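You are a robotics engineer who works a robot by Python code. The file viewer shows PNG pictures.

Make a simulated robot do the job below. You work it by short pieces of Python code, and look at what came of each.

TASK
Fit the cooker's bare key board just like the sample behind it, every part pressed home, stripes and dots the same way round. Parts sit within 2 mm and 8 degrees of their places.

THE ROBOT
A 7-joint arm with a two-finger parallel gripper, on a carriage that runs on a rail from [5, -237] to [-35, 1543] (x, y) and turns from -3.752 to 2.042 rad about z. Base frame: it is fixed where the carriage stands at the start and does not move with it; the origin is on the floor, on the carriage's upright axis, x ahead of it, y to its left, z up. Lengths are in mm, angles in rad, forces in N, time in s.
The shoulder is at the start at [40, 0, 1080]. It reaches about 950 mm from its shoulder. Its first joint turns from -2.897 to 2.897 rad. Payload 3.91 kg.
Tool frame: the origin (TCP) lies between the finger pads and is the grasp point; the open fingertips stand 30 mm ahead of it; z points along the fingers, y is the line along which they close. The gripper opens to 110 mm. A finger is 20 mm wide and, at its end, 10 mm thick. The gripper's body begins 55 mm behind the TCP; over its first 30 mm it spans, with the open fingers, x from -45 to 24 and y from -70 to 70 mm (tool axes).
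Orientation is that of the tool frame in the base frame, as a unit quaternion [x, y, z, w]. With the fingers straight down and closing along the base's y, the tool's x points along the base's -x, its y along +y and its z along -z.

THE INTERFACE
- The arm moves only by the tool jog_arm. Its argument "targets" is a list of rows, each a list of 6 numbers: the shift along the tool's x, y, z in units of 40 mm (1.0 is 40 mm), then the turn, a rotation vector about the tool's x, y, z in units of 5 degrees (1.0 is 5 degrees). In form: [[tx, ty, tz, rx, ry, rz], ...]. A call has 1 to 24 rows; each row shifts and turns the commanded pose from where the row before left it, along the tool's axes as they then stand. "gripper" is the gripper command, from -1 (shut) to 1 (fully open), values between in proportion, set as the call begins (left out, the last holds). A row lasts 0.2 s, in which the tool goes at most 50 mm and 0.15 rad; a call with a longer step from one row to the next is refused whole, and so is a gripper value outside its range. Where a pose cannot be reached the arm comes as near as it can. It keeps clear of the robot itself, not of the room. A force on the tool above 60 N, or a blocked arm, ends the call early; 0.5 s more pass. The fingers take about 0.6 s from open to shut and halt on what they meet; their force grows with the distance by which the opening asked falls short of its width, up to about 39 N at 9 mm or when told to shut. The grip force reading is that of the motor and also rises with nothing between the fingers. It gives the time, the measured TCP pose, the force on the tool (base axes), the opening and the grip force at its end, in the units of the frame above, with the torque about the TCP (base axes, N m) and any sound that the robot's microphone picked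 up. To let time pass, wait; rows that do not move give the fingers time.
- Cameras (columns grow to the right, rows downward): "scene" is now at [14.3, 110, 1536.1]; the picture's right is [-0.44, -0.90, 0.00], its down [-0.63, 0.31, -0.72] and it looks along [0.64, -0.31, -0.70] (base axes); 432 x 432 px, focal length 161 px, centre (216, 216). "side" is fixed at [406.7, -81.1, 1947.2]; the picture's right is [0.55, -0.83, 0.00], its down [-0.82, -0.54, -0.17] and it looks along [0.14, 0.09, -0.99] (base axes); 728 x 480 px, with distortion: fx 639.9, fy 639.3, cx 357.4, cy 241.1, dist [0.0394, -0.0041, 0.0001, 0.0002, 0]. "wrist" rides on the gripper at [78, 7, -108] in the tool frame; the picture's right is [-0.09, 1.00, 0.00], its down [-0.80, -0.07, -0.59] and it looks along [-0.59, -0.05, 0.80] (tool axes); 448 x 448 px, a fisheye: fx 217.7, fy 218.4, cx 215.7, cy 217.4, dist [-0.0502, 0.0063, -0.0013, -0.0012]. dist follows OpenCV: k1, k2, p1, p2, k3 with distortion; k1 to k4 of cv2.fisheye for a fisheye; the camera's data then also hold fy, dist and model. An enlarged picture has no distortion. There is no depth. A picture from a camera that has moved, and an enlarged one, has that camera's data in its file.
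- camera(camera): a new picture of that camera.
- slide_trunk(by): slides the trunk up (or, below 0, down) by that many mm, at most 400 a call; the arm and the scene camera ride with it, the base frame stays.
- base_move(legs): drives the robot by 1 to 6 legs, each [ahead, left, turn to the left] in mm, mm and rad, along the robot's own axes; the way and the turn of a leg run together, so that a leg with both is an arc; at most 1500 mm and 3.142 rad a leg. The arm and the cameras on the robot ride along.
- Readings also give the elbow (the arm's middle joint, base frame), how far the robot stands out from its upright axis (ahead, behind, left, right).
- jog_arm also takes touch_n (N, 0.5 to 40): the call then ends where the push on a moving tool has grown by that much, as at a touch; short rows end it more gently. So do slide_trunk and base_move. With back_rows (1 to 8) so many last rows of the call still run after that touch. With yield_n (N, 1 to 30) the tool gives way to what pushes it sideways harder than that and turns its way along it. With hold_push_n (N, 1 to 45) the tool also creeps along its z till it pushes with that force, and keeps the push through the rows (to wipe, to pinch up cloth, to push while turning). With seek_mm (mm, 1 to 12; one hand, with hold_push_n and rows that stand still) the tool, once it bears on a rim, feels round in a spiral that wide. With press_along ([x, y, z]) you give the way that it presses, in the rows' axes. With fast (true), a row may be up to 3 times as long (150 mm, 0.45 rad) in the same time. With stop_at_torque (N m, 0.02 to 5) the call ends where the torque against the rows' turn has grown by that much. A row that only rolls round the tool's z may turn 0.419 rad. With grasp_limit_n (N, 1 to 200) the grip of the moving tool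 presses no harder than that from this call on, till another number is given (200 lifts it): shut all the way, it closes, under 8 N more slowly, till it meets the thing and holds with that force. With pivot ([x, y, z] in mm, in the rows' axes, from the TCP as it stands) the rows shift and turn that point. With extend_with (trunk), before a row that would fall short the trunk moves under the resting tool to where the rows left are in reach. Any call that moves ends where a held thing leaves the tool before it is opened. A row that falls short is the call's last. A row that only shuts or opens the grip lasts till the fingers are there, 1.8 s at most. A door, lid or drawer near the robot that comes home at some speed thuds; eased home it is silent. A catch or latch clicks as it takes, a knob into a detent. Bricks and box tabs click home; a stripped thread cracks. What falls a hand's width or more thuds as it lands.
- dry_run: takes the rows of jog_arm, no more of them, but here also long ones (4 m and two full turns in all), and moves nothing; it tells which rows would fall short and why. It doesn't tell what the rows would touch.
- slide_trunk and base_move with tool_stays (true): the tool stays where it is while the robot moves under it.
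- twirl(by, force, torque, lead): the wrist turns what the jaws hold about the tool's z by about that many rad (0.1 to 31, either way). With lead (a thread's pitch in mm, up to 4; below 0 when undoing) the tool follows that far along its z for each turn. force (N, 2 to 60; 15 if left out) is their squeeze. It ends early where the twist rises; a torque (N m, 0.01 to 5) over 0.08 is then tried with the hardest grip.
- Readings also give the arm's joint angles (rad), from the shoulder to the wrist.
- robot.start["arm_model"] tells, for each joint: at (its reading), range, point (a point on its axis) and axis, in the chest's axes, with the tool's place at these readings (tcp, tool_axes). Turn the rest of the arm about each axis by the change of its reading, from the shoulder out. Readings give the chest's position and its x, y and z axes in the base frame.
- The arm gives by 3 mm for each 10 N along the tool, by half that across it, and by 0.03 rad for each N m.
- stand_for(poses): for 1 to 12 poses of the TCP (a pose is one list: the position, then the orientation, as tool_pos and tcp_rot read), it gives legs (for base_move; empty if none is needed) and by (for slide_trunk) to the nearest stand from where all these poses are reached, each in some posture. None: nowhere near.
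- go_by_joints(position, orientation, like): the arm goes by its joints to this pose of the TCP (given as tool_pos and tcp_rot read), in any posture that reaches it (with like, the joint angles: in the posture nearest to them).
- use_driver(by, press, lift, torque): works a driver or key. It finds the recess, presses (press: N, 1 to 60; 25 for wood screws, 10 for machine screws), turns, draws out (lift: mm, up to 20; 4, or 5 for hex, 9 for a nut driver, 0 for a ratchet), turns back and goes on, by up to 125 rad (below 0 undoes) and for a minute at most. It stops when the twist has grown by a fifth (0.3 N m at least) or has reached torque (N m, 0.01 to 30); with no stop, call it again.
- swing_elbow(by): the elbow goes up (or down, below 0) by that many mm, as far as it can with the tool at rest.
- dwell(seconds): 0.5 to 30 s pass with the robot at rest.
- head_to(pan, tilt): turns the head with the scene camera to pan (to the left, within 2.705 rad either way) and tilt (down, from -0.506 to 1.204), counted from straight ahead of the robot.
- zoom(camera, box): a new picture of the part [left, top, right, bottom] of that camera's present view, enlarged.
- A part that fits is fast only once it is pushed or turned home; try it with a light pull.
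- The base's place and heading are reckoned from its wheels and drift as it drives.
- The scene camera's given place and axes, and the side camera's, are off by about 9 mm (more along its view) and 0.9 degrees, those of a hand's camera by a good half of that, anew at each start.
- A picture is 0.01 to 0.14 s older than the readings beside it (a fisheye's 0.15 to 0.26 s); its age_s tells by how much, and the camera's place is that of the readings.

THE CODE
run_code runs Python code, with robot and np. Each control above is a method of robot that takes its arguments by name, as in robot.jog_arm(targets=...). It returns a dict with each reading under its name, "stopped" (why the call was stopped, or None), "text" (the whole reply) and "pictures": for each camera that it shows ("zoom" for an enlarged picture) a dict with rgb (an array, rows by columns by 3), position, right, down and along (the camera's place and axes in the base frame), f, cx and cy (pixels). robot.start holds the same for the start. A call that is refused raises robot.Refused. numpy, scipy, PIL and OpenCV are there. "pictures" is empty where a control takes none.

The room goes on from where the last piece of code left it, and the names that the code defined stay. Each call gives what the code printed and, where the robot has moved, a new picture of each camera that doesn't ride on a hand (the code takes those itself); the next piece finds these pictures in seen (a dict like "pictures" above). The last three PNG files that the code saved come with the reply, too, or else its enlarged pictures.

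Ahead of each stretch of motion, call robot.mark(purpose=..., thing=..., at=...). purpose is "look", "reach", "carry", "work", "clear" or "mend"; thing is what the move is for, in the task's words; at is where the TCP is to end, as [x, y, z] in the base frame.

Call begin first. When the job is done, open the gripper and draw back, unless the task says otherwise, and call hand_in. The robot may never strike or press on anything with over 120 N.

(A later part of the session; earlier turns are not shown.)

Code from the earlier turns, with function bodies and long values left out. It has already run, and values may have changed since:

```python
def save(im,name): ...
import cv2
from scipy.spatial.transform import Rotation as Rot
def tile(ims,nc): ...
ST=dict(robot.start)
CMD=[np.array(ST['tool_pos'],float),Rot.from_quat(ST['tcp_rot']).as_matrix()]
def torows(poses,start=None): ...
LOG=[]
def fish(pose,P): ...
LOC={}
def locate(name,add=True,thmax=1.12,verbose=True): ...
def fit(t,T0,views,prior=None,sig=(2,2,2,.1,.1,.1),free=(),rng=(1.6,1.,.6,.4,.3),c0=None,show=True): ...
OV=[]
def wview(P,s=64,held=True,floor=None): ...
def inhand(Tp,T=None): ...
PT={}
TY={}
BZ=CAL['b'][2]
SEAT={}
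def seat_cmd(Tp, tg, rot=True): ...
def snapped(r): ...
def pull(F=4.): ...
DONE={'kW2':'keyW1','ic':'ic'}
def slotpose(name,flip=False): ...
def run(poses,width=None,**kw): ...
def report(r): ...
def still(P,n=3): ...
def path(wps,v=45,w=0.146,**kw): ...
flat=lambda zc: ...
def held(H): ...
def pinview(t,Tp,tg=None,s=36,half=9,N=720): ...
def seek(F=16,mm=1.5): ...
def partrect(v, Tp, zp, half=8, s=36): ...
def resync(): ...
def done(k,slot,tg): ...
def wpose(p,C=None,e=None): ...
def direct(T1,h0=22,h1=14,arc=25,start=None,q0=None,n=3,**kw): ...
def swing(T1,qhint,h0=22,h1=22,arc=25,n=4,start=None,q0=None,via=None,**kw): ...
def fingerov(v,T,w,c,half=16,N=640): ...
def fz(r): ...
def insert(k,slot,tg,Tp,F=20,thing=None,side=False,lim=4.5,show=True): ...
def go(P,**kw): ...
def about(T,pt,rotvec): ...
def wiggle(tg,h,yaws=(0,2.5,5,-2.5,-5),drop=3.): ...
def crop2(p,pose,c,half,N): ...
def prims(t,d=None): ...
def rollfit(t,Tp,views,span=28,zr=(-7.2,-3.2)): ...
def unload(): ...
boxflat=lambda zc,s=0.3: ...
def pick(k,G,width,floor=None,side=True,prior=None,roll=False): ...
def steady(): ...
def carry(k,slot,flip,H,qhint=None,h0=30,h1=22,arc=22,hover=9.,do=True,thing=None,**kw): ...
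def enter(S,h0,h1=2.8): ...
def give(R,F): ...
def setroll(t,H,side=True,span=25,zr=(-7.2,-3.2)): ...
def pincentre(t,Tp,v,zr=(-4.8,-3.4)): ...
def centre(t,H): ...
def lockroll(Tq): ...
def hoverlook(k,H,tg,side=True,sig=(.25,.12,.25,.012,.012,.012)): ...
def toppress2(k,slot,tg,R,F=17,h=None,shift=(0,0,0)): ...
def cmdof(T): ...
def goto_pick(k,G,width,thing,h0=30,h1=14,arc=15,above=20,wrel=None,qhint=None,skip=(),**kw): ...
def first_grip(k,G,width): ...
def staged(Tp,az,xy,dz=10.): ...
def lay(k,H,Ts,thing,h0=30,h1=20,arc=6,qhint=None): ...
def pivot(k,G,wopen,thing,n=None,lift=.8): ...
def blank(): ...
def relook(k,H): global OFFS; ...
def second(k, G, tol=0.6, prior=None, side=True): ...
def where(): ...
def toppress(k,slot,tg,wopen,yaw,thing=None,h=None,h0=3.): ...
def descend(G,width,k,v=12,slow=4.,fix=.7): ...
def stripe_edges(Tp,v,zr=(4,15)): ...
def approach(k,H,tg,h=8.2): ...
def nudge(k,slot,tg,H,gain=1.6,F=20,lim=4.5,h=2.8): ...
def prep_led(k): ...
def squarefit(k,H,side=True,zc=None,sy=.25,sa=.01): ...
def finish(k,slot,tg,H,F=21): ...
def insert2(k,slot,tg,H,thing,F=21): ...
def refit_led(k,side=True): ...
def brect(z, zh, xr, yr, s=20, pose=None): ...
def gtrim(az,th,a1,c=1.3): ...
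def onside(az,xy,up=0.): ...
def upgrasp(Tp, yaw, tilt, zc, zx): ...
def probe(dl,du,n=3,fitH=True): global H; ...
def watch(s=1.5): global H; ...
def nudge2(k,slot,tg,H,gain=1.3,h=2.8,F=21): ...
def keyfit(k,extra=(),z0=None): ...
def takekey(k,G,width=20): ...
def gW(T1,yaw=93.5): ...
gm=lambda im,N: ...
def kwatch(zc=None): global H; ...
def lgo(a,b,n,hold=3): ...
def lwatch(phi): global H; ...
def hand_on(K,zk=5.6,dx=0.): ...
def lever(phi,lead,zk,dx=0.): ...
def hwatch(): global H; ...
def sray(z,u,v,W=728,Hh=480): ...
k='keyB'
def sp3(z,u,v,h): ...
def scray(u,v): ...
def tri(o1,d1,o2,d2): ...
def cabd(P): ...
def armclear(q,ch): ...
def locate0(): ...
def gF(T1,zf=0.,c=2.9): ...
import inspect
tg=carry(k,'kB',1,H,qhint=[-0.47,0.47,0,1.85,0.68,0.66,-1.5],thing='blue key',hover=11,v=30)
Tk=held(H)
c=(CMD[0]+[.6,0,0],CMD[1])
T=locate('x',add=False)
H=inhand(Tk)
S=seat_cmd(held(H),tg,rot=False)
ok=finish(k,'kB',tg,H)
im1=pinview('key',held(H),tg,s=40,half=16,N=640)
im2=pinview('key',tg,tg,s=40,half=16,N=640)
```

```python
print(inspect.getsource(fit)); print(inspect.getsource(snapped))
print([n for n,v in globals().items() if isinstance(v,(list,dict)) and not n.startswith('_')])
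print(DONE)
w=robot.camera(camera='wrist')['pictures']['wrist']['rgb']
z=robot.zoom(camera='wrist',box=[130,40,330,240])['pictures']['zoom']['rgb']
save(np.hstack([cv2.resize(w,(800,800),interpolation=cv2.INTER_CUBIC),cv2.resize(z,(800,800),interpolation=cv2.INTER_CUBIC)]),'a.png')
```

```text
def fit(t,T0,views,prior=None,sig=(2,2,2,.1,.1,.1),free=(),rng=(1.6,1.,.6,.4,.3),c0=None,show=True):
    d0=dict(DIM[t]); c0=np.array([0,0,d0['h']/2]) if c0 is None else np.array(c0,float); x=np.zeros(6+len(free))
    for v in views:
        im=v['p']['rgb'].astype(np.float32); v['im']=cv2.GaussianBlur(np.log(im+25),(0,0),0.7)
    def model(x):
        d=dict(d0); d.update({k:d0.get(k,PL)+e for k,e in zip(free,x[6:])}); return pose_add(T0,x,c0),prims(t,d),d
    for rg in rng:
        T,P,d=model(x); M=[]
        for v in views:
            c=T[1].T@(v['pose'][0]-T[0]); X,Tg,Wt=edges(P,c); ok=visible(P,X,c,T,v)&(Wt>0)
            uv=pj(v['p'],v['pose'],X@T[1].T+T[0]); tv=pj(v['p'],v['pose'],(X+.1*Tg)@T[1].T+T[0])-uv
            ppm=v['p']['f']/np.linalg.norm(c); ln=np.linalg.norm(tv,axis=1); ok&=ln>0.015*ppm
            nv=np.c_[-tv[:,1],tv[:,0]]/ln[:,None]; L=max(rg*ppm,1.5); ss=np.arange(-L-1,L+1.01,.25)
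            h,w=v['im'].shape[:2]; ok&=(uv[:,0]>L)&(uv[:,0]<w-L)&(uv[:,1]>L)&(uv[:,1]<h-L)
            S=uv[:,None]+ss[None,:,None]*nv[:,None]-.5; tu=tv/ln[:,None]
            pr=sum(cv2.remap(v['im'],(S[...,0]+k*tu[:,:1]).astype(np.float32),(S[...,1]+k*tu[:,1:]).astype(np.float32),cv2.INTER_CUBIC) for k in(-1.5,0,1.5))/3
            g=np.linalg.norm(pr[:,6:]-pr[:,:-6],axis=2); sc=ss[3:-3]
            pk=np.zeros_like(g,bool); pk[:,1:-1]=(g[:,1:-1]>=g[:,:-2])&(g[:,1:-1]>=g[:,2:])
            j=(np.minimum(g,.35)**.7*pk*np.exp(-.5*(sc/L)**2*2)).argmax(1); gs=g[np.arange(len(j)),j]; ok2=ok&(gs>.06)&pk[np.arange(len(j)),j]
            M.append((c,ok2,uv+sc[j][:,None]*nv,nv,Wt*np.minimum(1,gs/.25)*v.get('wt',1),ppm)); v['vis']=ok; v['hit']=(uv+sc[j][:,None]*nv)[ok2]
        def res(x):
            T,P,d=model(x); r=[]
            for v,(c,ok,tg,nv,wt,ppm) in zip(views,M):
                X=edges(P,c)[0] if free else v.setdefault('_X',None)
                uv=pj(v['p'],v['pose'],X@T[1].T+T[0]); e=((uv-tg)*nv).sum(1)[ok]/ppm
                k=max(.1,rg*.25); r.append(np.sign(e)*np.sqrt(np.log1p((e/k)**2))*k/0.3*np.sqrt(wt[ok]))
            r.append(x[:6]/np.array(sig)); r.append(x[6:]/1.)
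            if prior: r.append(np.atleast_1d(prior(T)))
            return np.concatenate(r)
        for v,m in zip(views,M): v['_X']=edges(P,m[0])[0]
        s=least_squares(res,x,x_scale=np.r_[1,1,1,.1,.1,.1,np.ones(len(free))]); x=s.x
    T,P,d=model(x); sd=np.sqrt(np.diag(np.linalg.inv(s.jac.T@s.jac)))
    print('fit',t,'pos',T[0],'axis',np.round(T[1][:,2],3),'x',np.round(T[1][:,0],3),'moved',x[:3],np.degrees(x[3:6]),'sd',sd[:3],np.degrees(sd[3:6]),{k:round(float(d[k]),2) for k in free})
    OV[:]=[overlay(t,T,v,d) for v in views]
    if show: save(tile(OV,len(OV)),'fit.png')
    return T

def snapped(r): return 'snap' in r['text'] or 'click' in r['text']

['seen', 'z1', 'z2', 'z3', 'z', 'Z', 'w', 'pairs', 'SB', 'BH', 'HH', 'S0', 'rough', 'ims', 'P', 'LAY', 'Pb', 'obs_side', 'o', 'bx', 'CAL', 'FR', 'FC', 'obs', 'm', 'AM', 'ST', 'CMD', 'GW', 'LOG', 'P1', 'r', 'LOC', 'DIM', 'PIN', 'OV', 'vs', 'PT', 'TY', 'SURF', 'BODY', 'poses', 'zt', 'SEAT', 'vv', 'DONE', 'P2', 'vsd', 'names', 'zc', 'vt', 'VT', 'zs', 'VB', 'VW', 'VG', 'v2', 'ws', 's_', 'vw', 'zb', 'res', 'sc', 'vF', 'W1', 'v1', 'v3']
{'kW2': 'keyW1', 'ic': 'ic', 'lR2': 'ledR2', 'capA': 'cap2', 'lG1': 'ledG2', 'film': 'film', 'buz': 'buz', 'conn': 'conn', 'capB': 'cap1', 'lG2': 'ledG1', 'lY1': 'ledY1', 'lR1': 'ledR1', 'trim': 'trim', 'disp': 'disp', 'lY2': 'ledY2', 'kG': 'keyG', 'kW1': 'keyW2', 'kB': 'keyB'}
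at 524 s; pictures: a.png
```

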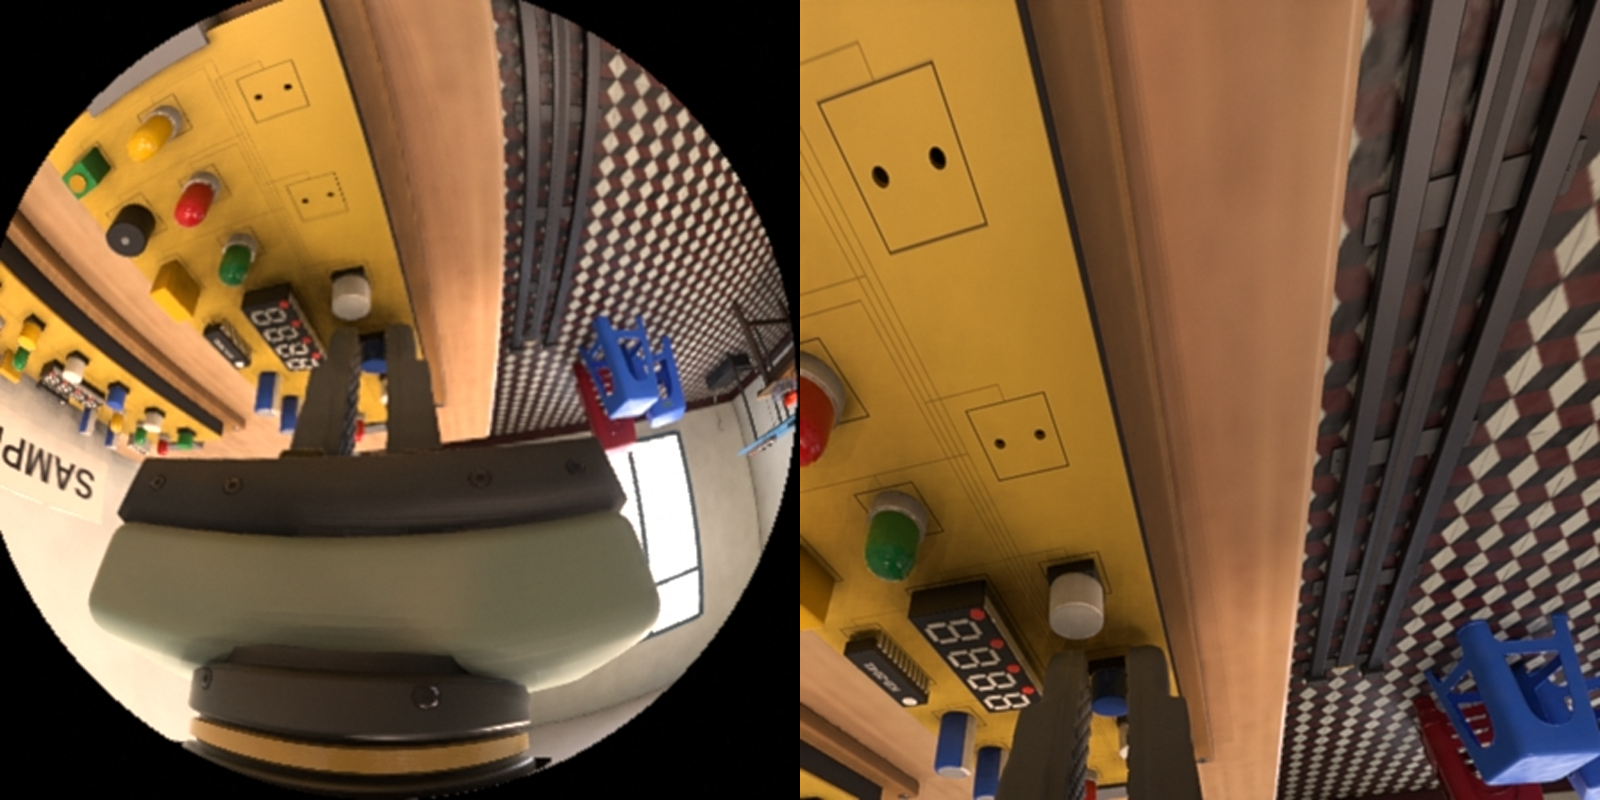

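```python
print(len(LOG), LOG[-3:] if LOG else None)
tw=slotpose('kW2',0)
imw=pinview('key',tw,tw,s=40,half=16,N=640)
Tw=fit('key',tw,[wview(tw[0]+[0,0,5],60)],sig=(.1,.1,2,.005,.005,.02),show=False,rng=(1.6,1,.6,.4)); print('white above seat',Tw[0]-tw[0]); o1=OV[0]
Tb=fit('key',(tg[0]+[0,0,1.5],tg[1]),[wview(tg[0]+[0,0,5],48)],sig=(.3,.1,2,.005,.005,.02),show=False,rng=(1.6,1,.6,.4)); print('blue above seat',Tb[0]-tg[0]); o2=OV[0]
save(tile([imw,o1,o2],3),'a.png')
```

```text
27 [((array([ 520.65,   58.88, 1008.03]), array([[-0.4 ,  0.88,  0.25],
       [ 0.74,  0.47, -0.48],
       [-0.54, -0.  , -0.84]])), {'stopped': None, 'text': "clock: 38.6\ntool_pos: [520.5, 60.7, 1009.1]\ntcp_rot: [0.492, 0.824, -0.143, 0.244]\nft_force: [-0.7, 0.2, 2.9]\ntorque: [-0.08, -0.05, 0.01]\ngripper_width: 8.1\nfinger_force: 39.2\njoint angles: [-0.422, 0.393, -0.084, 1.988, -0.763, 0.826, 1.972]\nelbow: [205.7, 70.3, 1414.2]\njoints allow a turn about the tool's z of: [2.618, -5.236]\ntrunk travel left (down, up): [-525.0, 65.0]\nrobot x, y, heading: [-1.2, -1.0, -0.002]\nstands out: [565.0, 209.0, 1755.0, 449.0]\nchest position: [-0.8, -0.5, 1079.2]\nchest axes: [[1.0, 0.0, 0.0002], [0.0, 1.0, 0.0], [-0.0002, 0.0, 1.0]]\nhead pan, tilt: [-0.456, 0.773]", 'clock': 38.6, 'tool_pos': [520.5, 60.7, 1009.1], 'tcp_rot': [0.492, 0.824, -0.143, 0.244], 'ft_force': [-0.7, 0.2, 2.9], 'torque': [-0.08, -0.05, 0.01], 'gripper_width': 8.1, 'finger_force': 39.2, 'joint angles': [-0.422, 0.393, -0.084, 1.988, -0.763, 0.826, 1.972], 'elbow': [205.7, 70.3, 1414.2], "joints allow a turn about the tool's z of": [2.618, -5.236], 'trunk travel left (down, up)': [-525.0, 65.0], 'robot x, y, heading': [-1.2, -1.0, -0.002], 'stands out': [565.0, 209.0, 1755.0, 449.0], 'chest position': [-0.8, -0.5, 1079.2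], 'chest axes': [[1.0, 0.0, 0.0002], [0.0, 1.0, 0.0], [-0.0002, 0.0, 1.0]], 'head pan, tilt': [-0.456, 0.773]}), ((array([ 521.34,   57.59, 1000.01]), array([[-0.4 ,  0.88,  0.25],
       [ 0.74,  0.47, -0.48],
       [-0.54, -0.  , -0.84]])), {'stopped': None, 'text': "clock: 39.7\ntool_pos: [520.9, 60.0, 1004.2]\ntcp_rot: [0.491, 0.824, -0.141, 0.245]\nft_force: [0.1, 3.3, 13.6]\ntorque: [-0.1, -0.12, 0.02]\ngripper_width: 8.1\nfinger_force: 39.3\njoint angles: [-0.403, 0.403, -0.063, 1.997, -0.789, 0.813, 2.0]\nelbow: [210.3, 72.3, 1414.6]\njoints allow a turn about the tool's z of: [2.618, -5.236]\ntrunk travel left (down, up): [-525.0, 65.0]\nrobot x, y, heading: [-1.2, -1.0, -0.002]\nstands out: [565.0, 209.0, 1755.0, 449.0]\nchest position: [-1.8, 1.5, 1081.5]\nchest axes: [[1.0, 0.0001, 0.0007], [-0.0001, 1.0, -0.0002], [-0.0007, 0.0002, 1.0]]\nhead pan, tilt: [-0.456, 0.773]\nheard: snap", 'clock': 39.7, 'tool_pos': [520.9, 60.0, 1004.2], 'tcp_rot': [0.491, 0.824, -0.141, 0.245], 'ft_force': [0.1, 3.3, 13.6], 'torque': [-0.1, -0.12, 0.02], 'gripper_width': 8.1, 'finger_force': 39.3, 'joint angles': [-0.403, 0.403, -0.063, 1.997, -0.789, 0.813, 2.0], 'elbow': [210.3, 72.3, 1414.6], "joints allow a turn about the tool's z of": [2.618, -5.236], 'trunk travel left (down, up)': [-525.0, 65.0], 'robot x, y, heading': [-1.2, -1.0, -0.002], 'stands out': [565.0, 209.0, 1755.0, 449.0], 'chest position': [-1.8, 1.5, 1081.5], 'chest axes': [[1.0, 0.0001, 0.0007], [-0.0001, 1.0, -0.0002], [-0.0007, 0.0002, 1.0]], 'head pan, tilt': [-0.456, 0.773], 'heard': 'snap'}), ((array([ 520.51,   59.16, 1006.96]), array([[-0.4 ,  0.88,  0.25],
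       [ 0.74,  0.47, -0.48],
       [-0.54, -0.  , -0.84]])), {'stopped': None, 'text': "clock: 40.6\ntool_pos: [521.1, 59.7, 1004.6]\ntcp_rot: [0.493, 0.824, -0.142, 0.241]\nft_force: [2.1, 2.2, -3.8]\nmean force: [1.73, 1.54, -3.83]\ntorque: [0.13, -0.01, 0.09]\ngripper_width: 8.1\nfinger_force: 39.4\njoint angles: [-0.396, 0.398, -0.059, 1.995, -0.775, 0.815, 1.984]\nelbow: [208.9, 71.6, 1419.0]\njoints allow a turn about the tool's z of: [2.618, -5.236]\ntrunk travel left (down, up): [-525.0, 65.0]\nrobot x, y, heading: [-1.2, -1.0, -0.002]\nstands out: [566.0, 209.0, 1755.0, 449.0]\nchest position: [0.6, -0.3, 1080.3]\nchest axes: [[1.0, 0.0, -0.0003], [0.0, 1.0, -0.0001], [0.0003, 0.0001, 1.0]]\nhead pan, tilt: [-0.456, 0.773]", 'clock': 40.6, 'tool_pos': [521.1, 59.7, 1004.6], 'tcp_rot': [0.493, 0.824, -0.142, 0.241], 'ft_force': [2.1, 2.2, -3.8], 'mean force': [1.73, 1.54, -3.83], 'torque': [0.13, -0.01, 0.09], 'gripper_width': 8.1, 'finger_force': 39.4, 'joint angles': [-0.396, 0.398, -0.059, 1.995, -0.775, 0.815, 1.984], 'elbow': [208.9, 71.6, 1419.0], "joints allow a turn about the tool's z of": [2.618, -5.236], 'trunk travel left (down, up)': [-525.0, 65.0], 'robot x, y, heading': [-1.2, -1.0, -0.002], 'stands out': [566.0, 209.0, 1755.0, 449.0], 'chest position': [0.6, -0.3, 1080.3], 'chest axes': [[1.0, 0.0, -0.0003], [0.0, 1.0, -0.0001], [0.0003, 0.0001, 1.0]], 'head pan, tilt': [-0.456, 0.773]})]
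fit key pos [498.14  95.47 974.2 ] axis [ 0. -0.  1.] x [ 1.    0.02 -0.  ] moved [-0.03 -0.01  0.29] [ 0.05  0.16 -0.27] sd [0.04 0.09 0.11] [0.26 0.25 0.81] {}
white above seat [-0.04 -0.    0.29]
fit key pos [497.34 133.47 976.24] axis [-0. -0.  1.] x [-1.   -0.02 -0.  ] moved [-0.01  0.01  0.83] [ 0.03 -0.01 -0.04] sd [0.16 0.1  0.1 ] [0.28 0.28 1.08] {}
blue above seat [-0.01  0.01  2.33]
at 524 s; pictures: a.png
```

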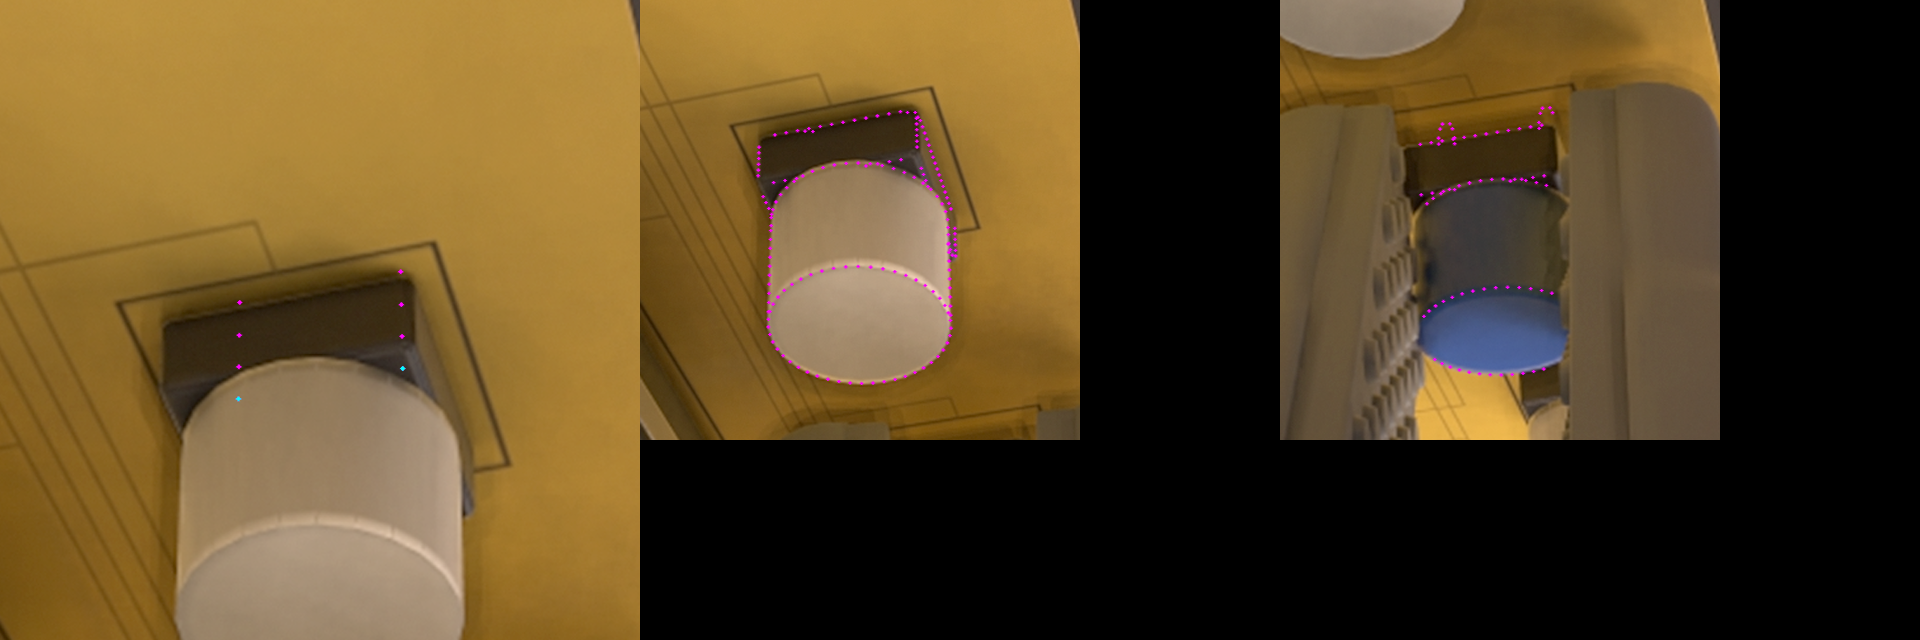

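```python
DONE.pop('kB',None)
def heights(slots,show=True,s=60):
    ov=[];out={}
    for sl in slots:
        kk=DONE[sl]; t=TY[kk]; T0=PT[kk]
        uv,th=fish(LOC['pose'],T0[0]+[0,0,5])
        if th[0]>1.15 or uv[0,1]>262: print(sl,'out of view'); continue
        ss=int(np.clip(218*(60 if t in('disp','ic','conn') else 40)/np.linalg.norm(T0[0]-LOC['pose'][0]),40,110))
        import io,contextlib
        with contextlib.redirect_stdout(io.StringIO()):
            T1=fit(t,T0,[wview(T0[0]+[0,0,5],ss)],sig=(.15,.15,2,.03,.03,.03),show=False,rng=(1.6,1,.6,.4))
        out[sl]=T1; print(sl,t,'off',(T1[0]-T0[0]).round(2),'turn',np.degrees(Rot.from_matrix(T1[1]@T0[1].T).as_rotvec()).round(1)); ov.append(OV[0])
    if show and ov: save(tile(ov,min(4,len(ov))),'h.png')
    return out
_=heights(['lY2','lR2','lG2','trim','buz','film','disp','ic'])
```

```text
lY2 led off [-0.23  0.18  0.47] turn [-0.7  1.  -0. ]
lR2 led off [ 0.11 -0.41 -0.57] turn [-0.7  0.3 -0. ]
lG2 led off [ 0.15 -0.13 -0.2 ] turn [0.4 0.1 0. ]
trim trim off [ 0.07  0.03 -0.24] turn [ 1.5 -0.5  0.8]
buz buz off [-0.06  0.1   0.08] turn [-1.   0.6  0.1]
film film off [ 0.05  0.18 -0.17] turn [-0.5 -2.1  0.1]
disp disp off [-0.01 -0.02  0.29] turn [-0.4  0.5 -1.3]
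ic ic off [ 0.01  0.02 -0.03] turn [-0.4 -1.2 -1.4]
at 524 s; pictures: h.png
```

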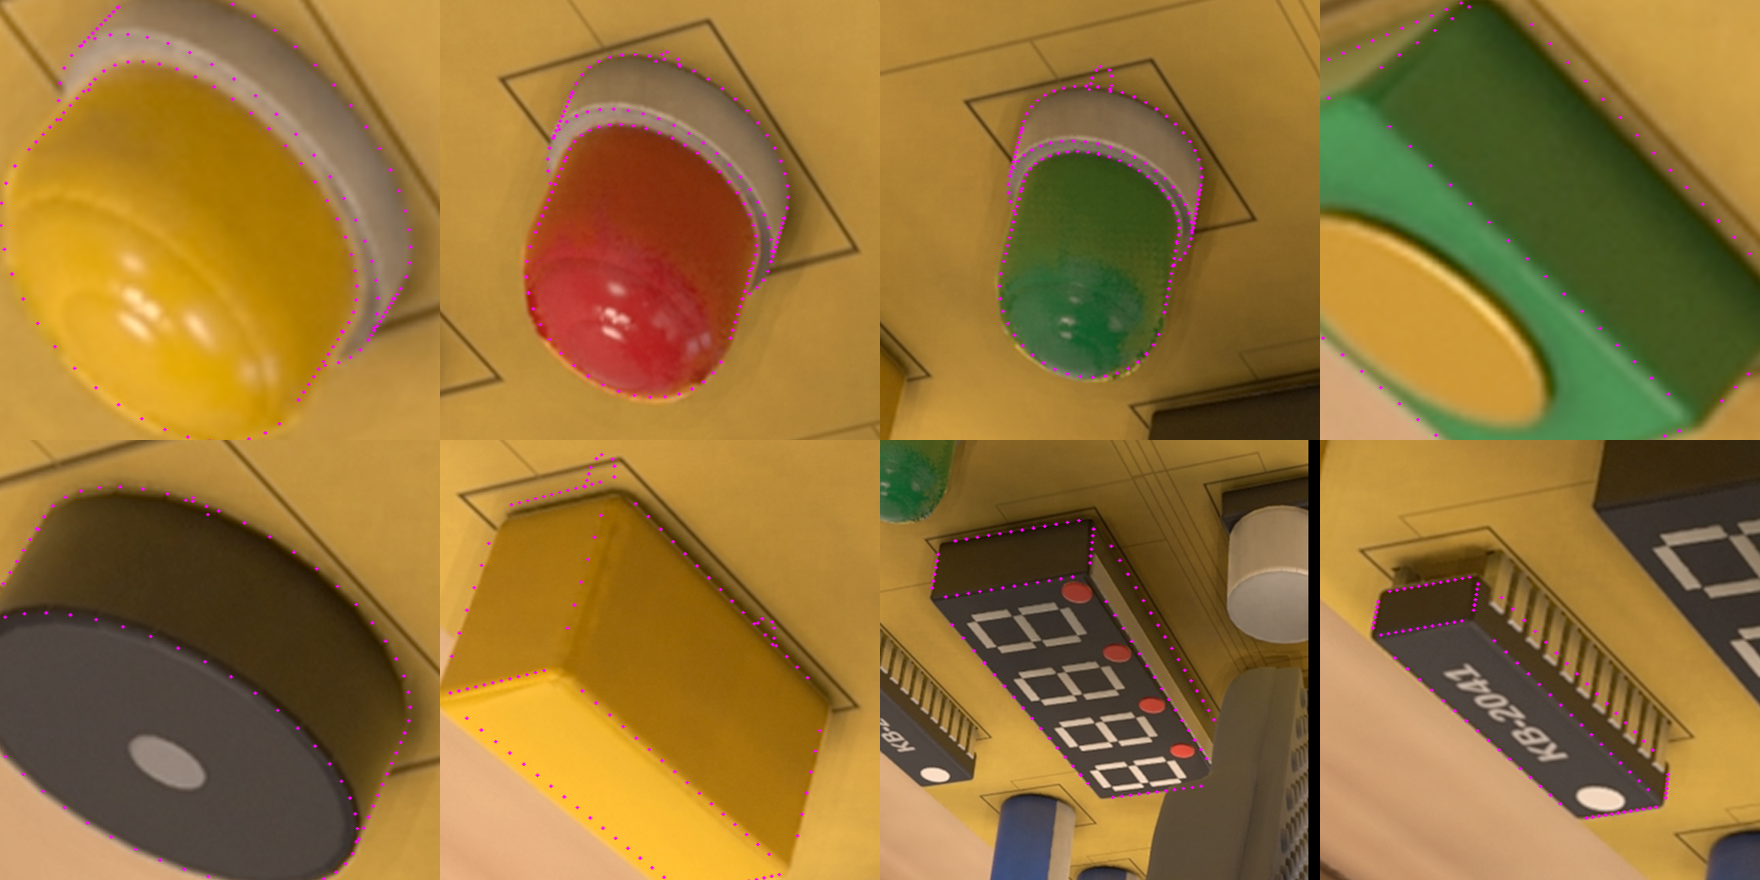

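```python
c0=(CMD[0].copy(),CMD[1].copy())
robot.mark(purpose='work',thing='press the blue key home',at=list(map(float,LOC['T'][0]-[0,0,2.2])))
b=c0[0]+[-.5,-.1,-9.2]
r=run([(c0[0]+(b-c0[0])*t,c0[1]) for t in(.3,.55,.8,1,1,1)])
locate('x',add=False)
Tb=fit('key',(tg[0]+[0,0,.5],tg[1]),[wview(tg[0]+[0,0,5],48)],sig=(.3,.1,2,.005,.005,.02),show=False,rng=(1.6,1,.6,.4)); print('blue above seat',Tb[0]-tg[0]); print(inhand(Tb)[0],H[0], ST['torque'])
save(tile([pinview('key',tg,tg,s=40,half=16,N=640),OV[0]],2),'a.png')
```

```text
t 525.7 d_cmd [-1.5 -0.9  8.6] F [-0.9, 0.4, 8.0] w 11.1 q [-0.07  0.52  0.5   1.85  0.3   0.57 -1.21]  mean force: [-0.84, 0.3, 7.23]
x holes 4 rms 0.03 e [ 0.13  0.51 -0.49] [ 0.   -0.02  0.03] sd [0.26 0.22 0.23] | true-cmd [-2.49 -0.96  7.33] [ 0.78  0.11 -0.2 ]
fit key pos [497.34 133.47 974.19] axis [-0.  0.  1.] x [-1.   -0.02 -0.  ] moved [-0.01  0.   -0.22] [-0.   -0.    0.15] sd [0.13 0.1  0.09] [0.27 0.27 1.04] {}
blue above seat [-0.01  0.    0.28]
[-0.23  0.2  36.54] [-0.45 -0.54 37.07] [0.15, 0.0, 0.05]
at 526 s; pictures: scene, side, a.png
```

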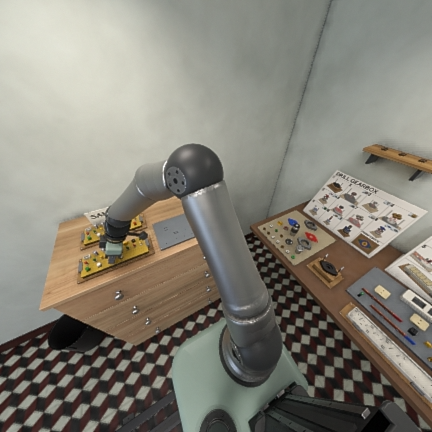

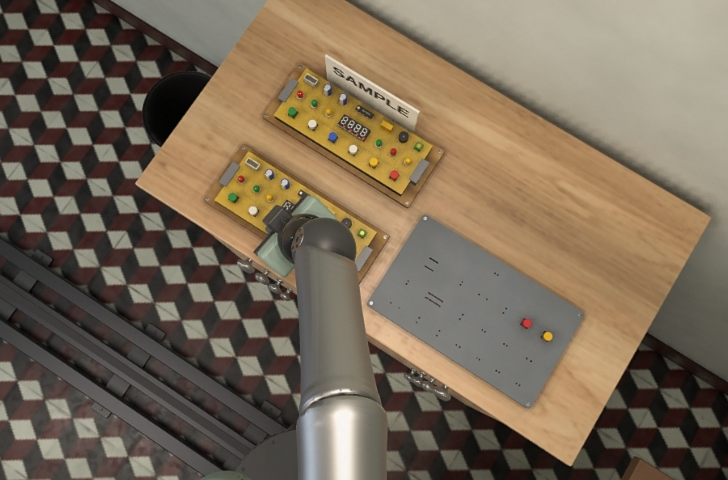

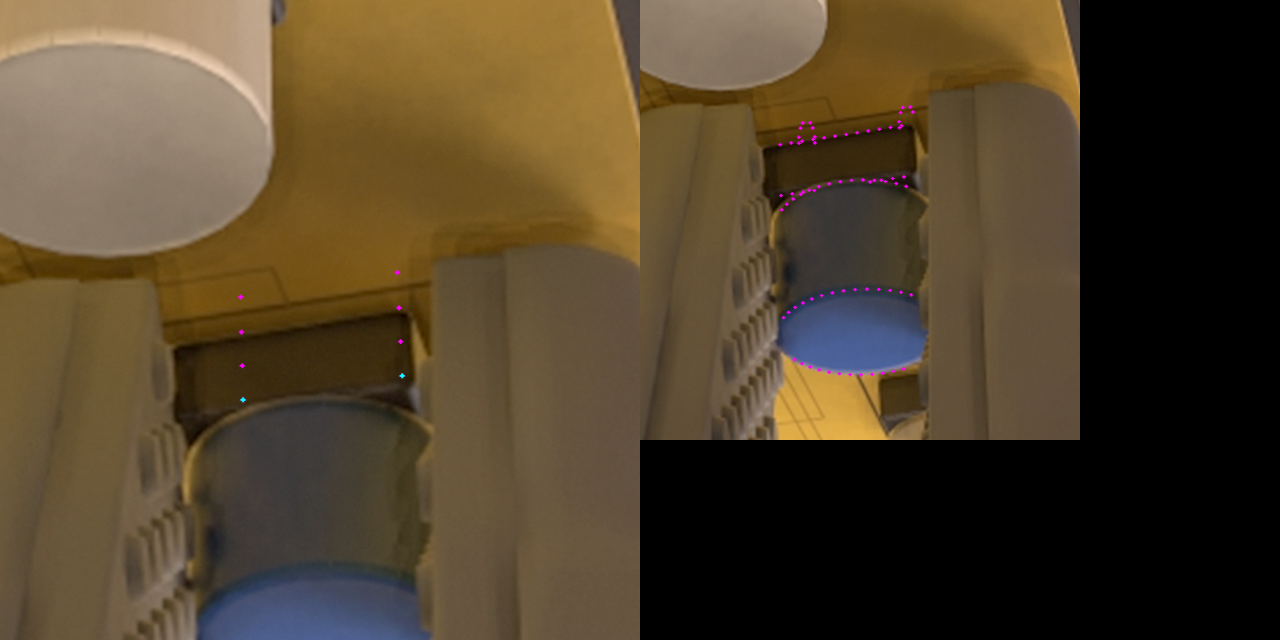

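```python
print(ST['text'])
c1=(CMD[0].copy(),CMD[1].copy())
r=run([(c1[0]+[0,0,-z],c1[1]) for z in(1.5,3,4,4,4)])
print(r['text'])
```

```text
clock: 525.7
tool_pos: [496.8, 116.3, 1007.6]
tcp_rot: [-0.647, 0.723, 0.163, 0.177]
ft_force: [-0.9, 0.4, 8.0]
mean force: [-0.84, 0.3, 7.23]
torque: [0.15, 0.0, 0.05]
gripper_width: 11.1
finger_force: 38.9
joint angles: [-0.068, 0.518, 0.504, 1.85, 0.297, 0.572, -1.208]
elbow: [260.8, -167.9, 1397.8]
joints allow a turn about the tool's z of: [4.712, -2.967]
trunk travel left (down, up): [-528.0, 62.0]
robot x, y, heading: [2.2, -200.8, -0.003]
stands out: [548.0, 209.0, 1955.0, 250.0]
chest position: [5.1, -200.5, 1083.0]
chest axes: [[1.0, 0.0, 0.0004], [0.0, 1.0, 0.0002], [-0.0004, -0.0002, 1.0]]
head pan, tilt: [-0.456, 0.773]
t 526.8 d_cmd [-1.4 -1.2 12.2] F [-3.7, -1.4, 20.4] w 11.1 q [-0.06  0.52  0.51  1.85  0.3   0.57 -1.22]  mean force: [-3.78, -1.35, 20.37]
clock: 526.8
tool_pos: [496.9, 116.0, 1007.2]
tcp_rot: [-0.646, 0.723, 0.164, 0.18]
ft_force: [-3.7, -1.4, 20.4]
mean force: [-3.78, -1.35, 20.37]
torque: [0.33, 0.1, 0.07]
gripper_width: 11.1
finger_force: 38.8
joint angles: [-0.061, 0.524, 0.511, 1.852, 0.302, 0.567, -1.215]
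elbow: [262.4, -170.8, 1396.0]
joints allow a turn about the tool's z of: [4.712, -2.967]
trunk travel left (down, up): [-528.0, 62.0]
robot x, y, heading: [2.1, -200.9, -0.003]
stands out: [548.0, 209.0, 1955.0, 250.0]
chest position: [3.1, -200.6, 1083.6]
chest axes: [[1.0, 0.0, 0.0011], [0.0, 1.0, 0.0007], [-0.0011, -0.0007, 1.0]]
head pan, tilt: [-0.456, 0.773]
at 527 s; pictures: scene, side
```

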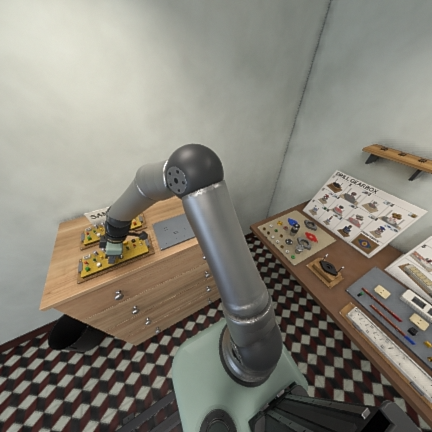

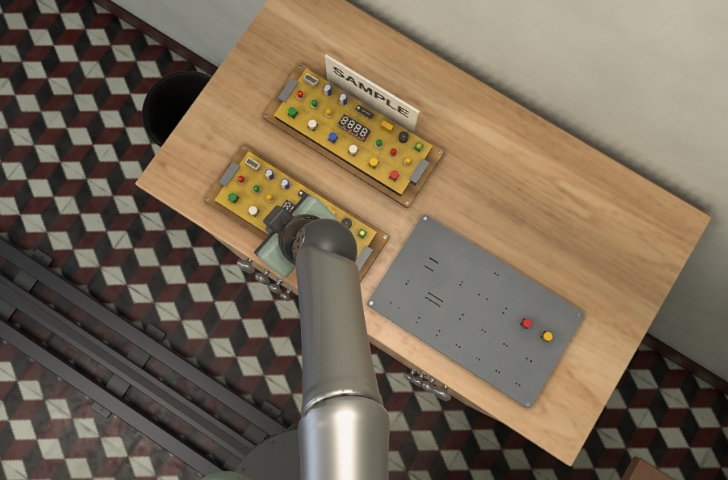

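```python
locate('x',add=False)
Tb=fit('key',(tg[0]+[0,0,.3],tg[1]),[wview(tg[0]+[0,0,5],48)],sig=(.3,.1,2,.005,.005,.02),show=False,rng=(1.,.6,.4)); print('blue above seat',Tb[0]-tg[0]); print(inhand(Tb)[0],H[0]); o=OV[0]
T=LOC['T']; print('corner heights',[(T[0]+T[1]@[10,y,30])[2]-BZ for y in(-16,-6,6,16)])
tw=slotpose('kW2',0); Tw=fit('key',tw,[wview(tw[0]+[0,0,5],60)],sig=(.1,.1,2,.005,.005,.02),show=False,rng=(1,.6,.4)); print('white',Tw[0]-tw[0])
save(tile([pinview('key',tg,tg,s=56,half=22,N=880),o],2),'a.png')
```

```text
x holes 4 rms 0.06 e [-0.78 -0.05 -0.23] [ 0.03 -0.02 -0.04] sd [0.26 0.21 0.23] | true-cmd [-2.42 -1.22 11.04] [ 1.17  0.05 -0.19]
fit key pos [497.45 133.46 974.05] axis [-0. -0.  1.] x [-1.   -0.02 -0.  ] moved [ 0.1  -0.   -0.17] [ 0.01 -0.    0.13] sd [0.16 0.1  0.09] [0.27 0.28 1.04] {}
blue above seat [ 0.1  -0.    0.13]
[-0.27  0.2  36.54] [-0.45 -0.54 37.07]
corner heights [np.float64(0.9287780417683962), np.float64(0.9864818341625323), np.float64(1.0557263850355412), np.float64(1.113430177429791)]
fit key pos [498.15  95.47 974.2 ] axis [ 0. -0.  1.] x [ 1.    0.02 -0.  ] moved [-0.01 -0.01  0.29] [ 0.07  0.14 -0.01] sd [0.04 0.09 0.1 ] [0.26 0.24 0.81] {}
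white [-0.03 -0.    0.29]
at 527 s; pictures: a.png
```

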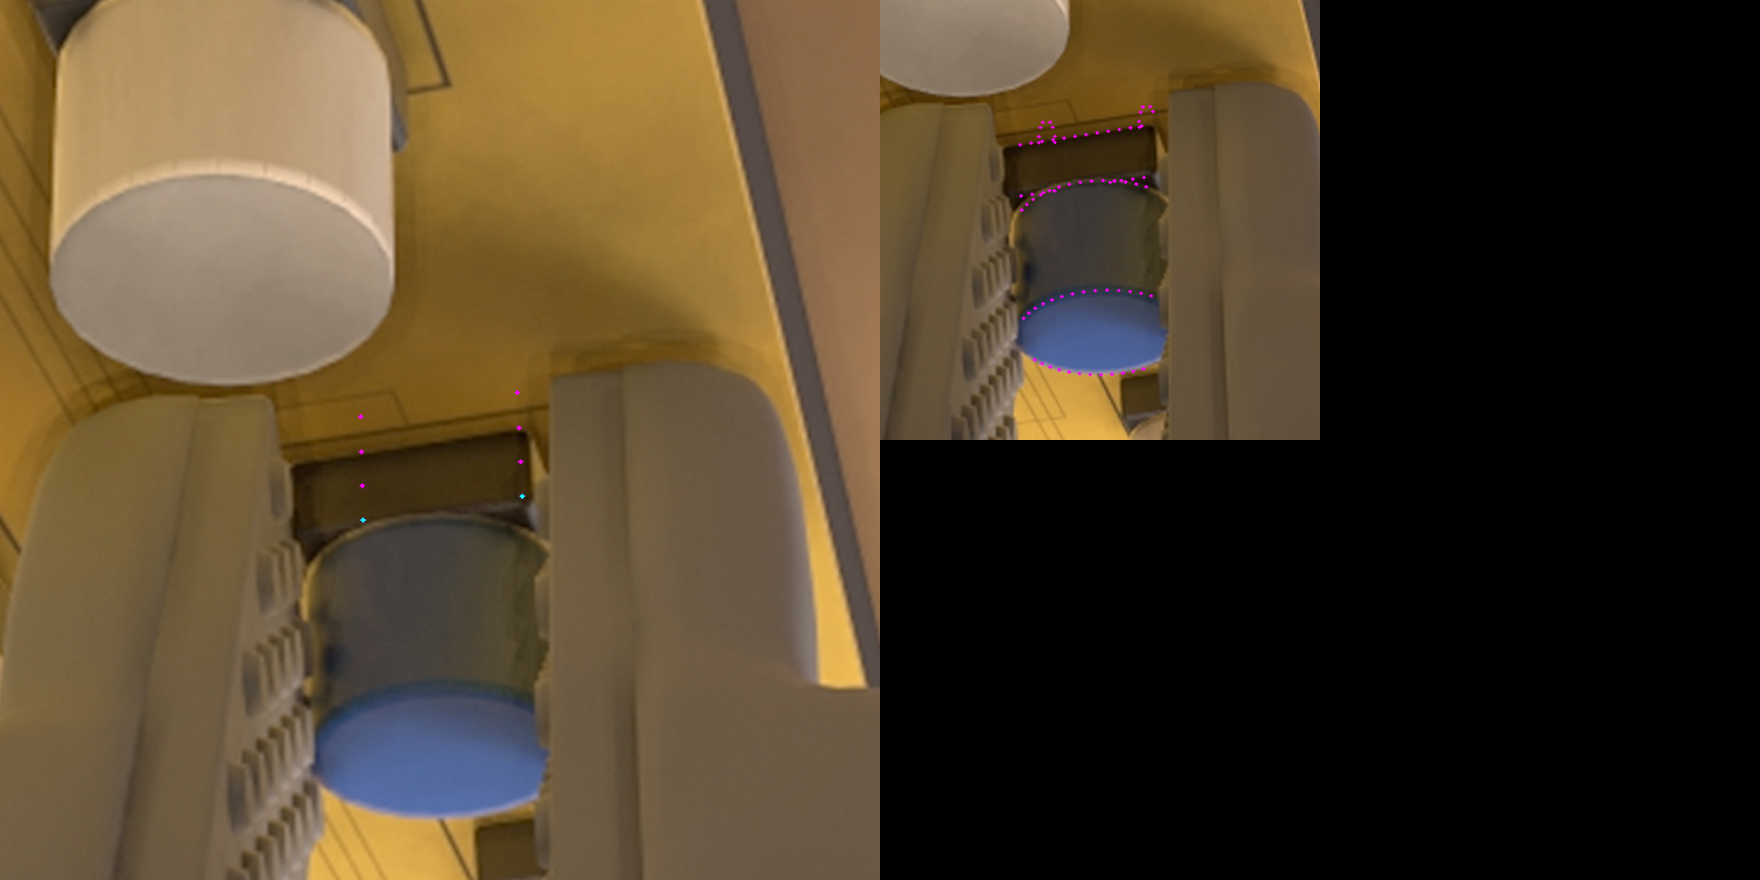

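```python
am=robot.start['arm_model']
print(am if not isinstance(am,dict) else {k_:(v if k_!='joints' else [(j['range']) for j in v]) for k_,v in am.items()})
c2=(CMD[0].copy(),CMD[1].copy())
r=robot.dry_run(targets=torows([(c2[0]+[0,0,z],c2[1]) for z in(3,6,9,12)])); print(r['text'])
r=robot.dry_run(targets=torows([(c2[0]+[0,0,z],c2[1]) for z in(0,-2)])); print(r['text'])
```

```text
{'at': [0.65066, -0.0199, 0.10786, 1.77133, 0.00209, 1.39015, -0.54332], 'range': [[-2.86234, 2.86234], [-1.46608, 2.05949], [-2.56563, 2.56563], [0.03491, 2.56563], [-2.86234, 2.86234], [-2.00713, 2.00713], [-3.00197, 3.00197]], 'point': [[40.0, 0.0, -160.0], [40.0, 0.0, 0.0], [38.2, 1.4, 114.0], [66.3, -14.9, 380.7], [169.2, -76.9, 397.2], [375.3, -201.4, 353.2], [375.3, -201.4, 283.2]], 'axis': [[0.0, 0.0, -1.0], [0.6057, 0.7957, 0.0], [-0.0159, 0.0121, 0.9998], [0.5166, 0.8563, -0.0022], [0.8421, -0.5085, -0.1796], [0.5169, 0.8561, -0.0001], [0.0, -0.0001, -1.0]], 'slides': [False, False, False, False, False, False, False], 'tcp': [375.3, -201.4, 148.2], 'tool_axes': [[-1.0, -0.0001, 0.0], [-0.0001, 1.0, -0.0001], [0.0, -0.0001, -1.0]]}
every row is in reach
every row is in reach
at 527 s; pictures: scene, side
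```

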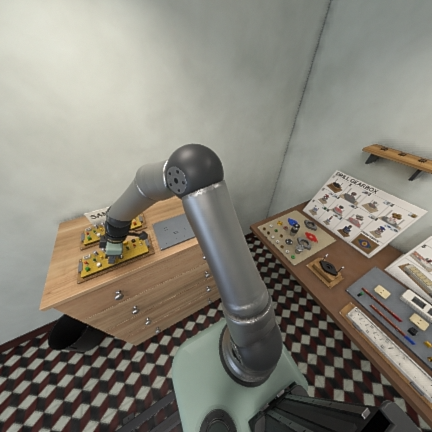

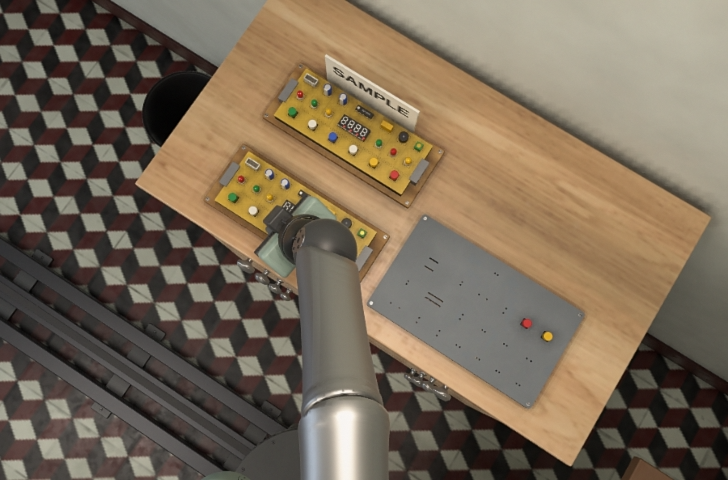

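```python
robot.mark(purpose='work',thing='check the blue key with a light pull',at=list(map(float,LOC['T'][0])))
def keyh(tg,z0=.3):
    import io,contextlib
    locate('x',add=False)
    with contextlib.redirect_stdout(io.StringIO()):
        Tb=fit('key',(tg[0]+[0,0,z0],tg[1]),[wview(tg[0]+[0,0,5],48)],sig=(.3,.1,2,.005,.005,.02),show=False,rng=(1.6,1.,.6,.4))
    print('above seat',(Tb[0]-tg[0]).round(2),'in hand',inhand(Tb)[0]); return Tb
r=run([(c2[0]+[0,0,z],c2[1]) for z in(2.5,5,6.5,6.5,6.5,6.5)]); print(r['torque']); Tb=keyh(tg)
```

```text
t 528.1 d_cmd [-1.3 -0.8  6. ] F [-1.0, -1.4, 4.9] w 11.1 q [-0.07  0.52  0.5   1.85  0.29  0.58 -1.2 ]  mean force: [-1.24, -1.45, 4.36]
[0.07, 0.01, 0.02]
x holes 4 rms 0.03 e [-1.24  0.3  -0.33] [ 0.03  0.03 -0.06] sd [0.27 0.22 0.23] | true-cmd [-2.32 -0.83  4.84] [ 0.53  0.23 -0.17]
above seat [0.06 0.01 0.23] in hand [-0.25  0.23 36.53]
at 528 s; pictures: scene, side, 2424_zoom.png, 2425_zoom.png, 2426_zoom.png
```

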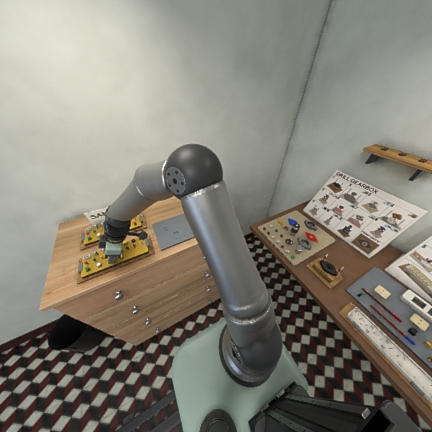

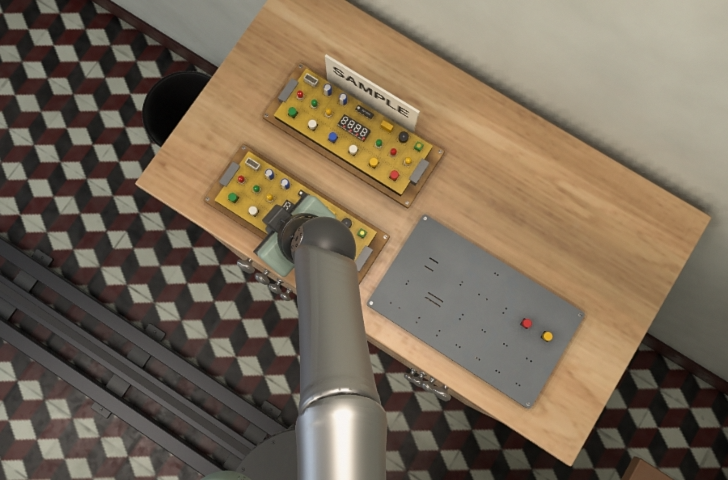

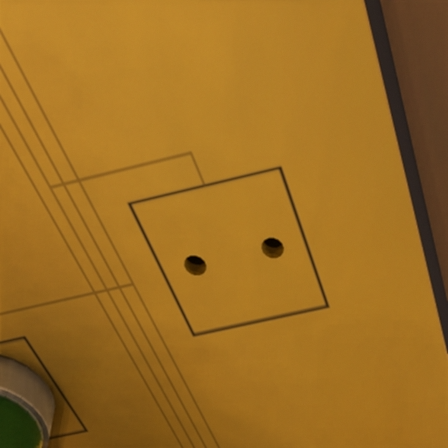

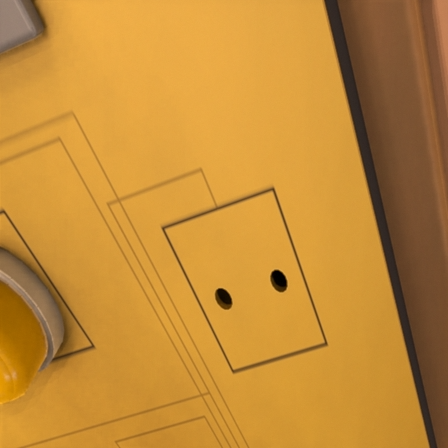

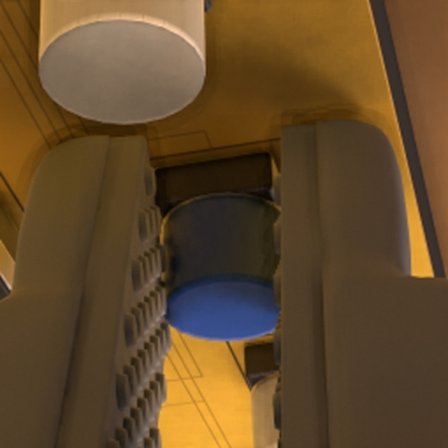

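```python
r=run([(c2[0]+[-.3,-.3,z],c2[1]) for z in(8,9.4,9.4,9.4,9.4)]); print(r['torque']); Tb=keyh(tg); save(OV[0],'a.png')
```

```text
t 529.2 d_cmd [-1.  -0.5  3.2] F [1.3, 2.9, 0.1] w 11.1 q [-0.07  0.52  0.5   1.85  0.29  0.58 -1.2 ]  mean force: [1.49, 2.17, 0.02]
[0.12, -0.04, 0.01]
x holes 4 rms 0.03 e [-1.26  0.24 -0.3 ] [ 0.04  0.04 -0.05] sd [0.27 0.22 0.23] | true-cmd [-2.1  -0.54  2.11] [ 0.5   0.22 -0.23]
above seat [0.02 0.01 0.38] in hand [-0.28  0.23 36.55]
at 529 s; pictures: scene, side, a.png
```

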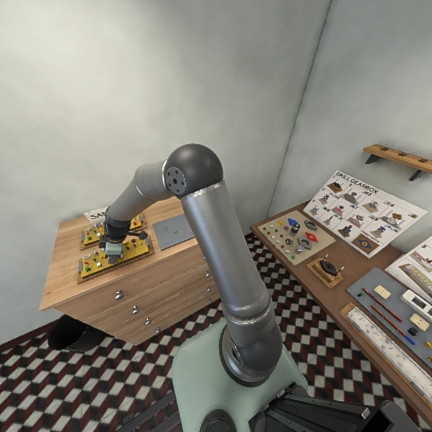

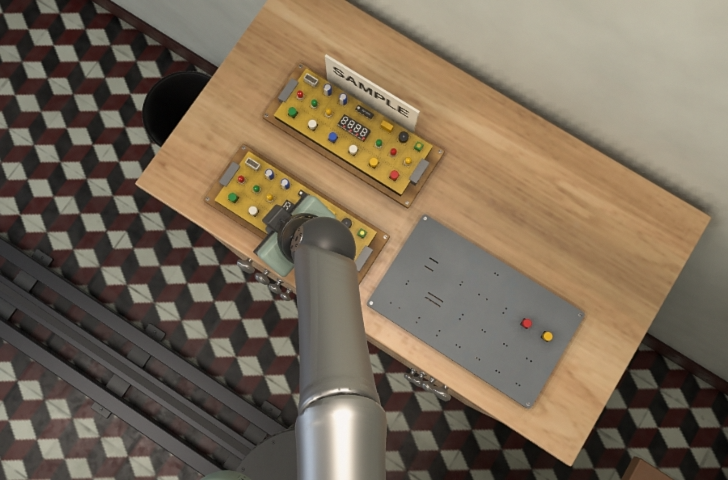

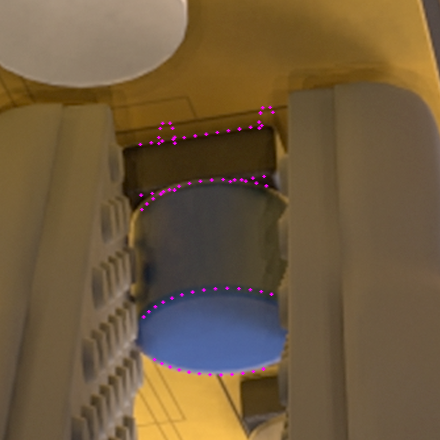

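```python
r=run([(c2[0]+[-.1,0,z],c2[1]) for z in(10.5,11.4,11.4,11.4,11.4)]); print(r['torque']); Tb=keyh(tg); save(OV[0],'a.png')
```

```text
t 530.3 d_cmd [-1.2 -0.5  1.7] F [-0.5, 0.6, 0.0] w 11.1 q [-0.08  0.52  0.5   1.84  0.28  0.58 -1.19]  mean force: [0.12, 0.08, 0.04]
[-0.11, 0.02, 0.02]
x holes 4 rms 0.02 e [-0.28 -1.25  0.35] [-0.03 -0.01 -0.01] sd [0.27 0.23 0.23] | true-cmd [-2.26 -0.64  0.59] [ 0.19  0.36 -0.2 ]
above seat [0.07 0.   0.73] in hand [-0.24  0.11 36.57]
at 530 s; pictures: scene, side, a.png
```

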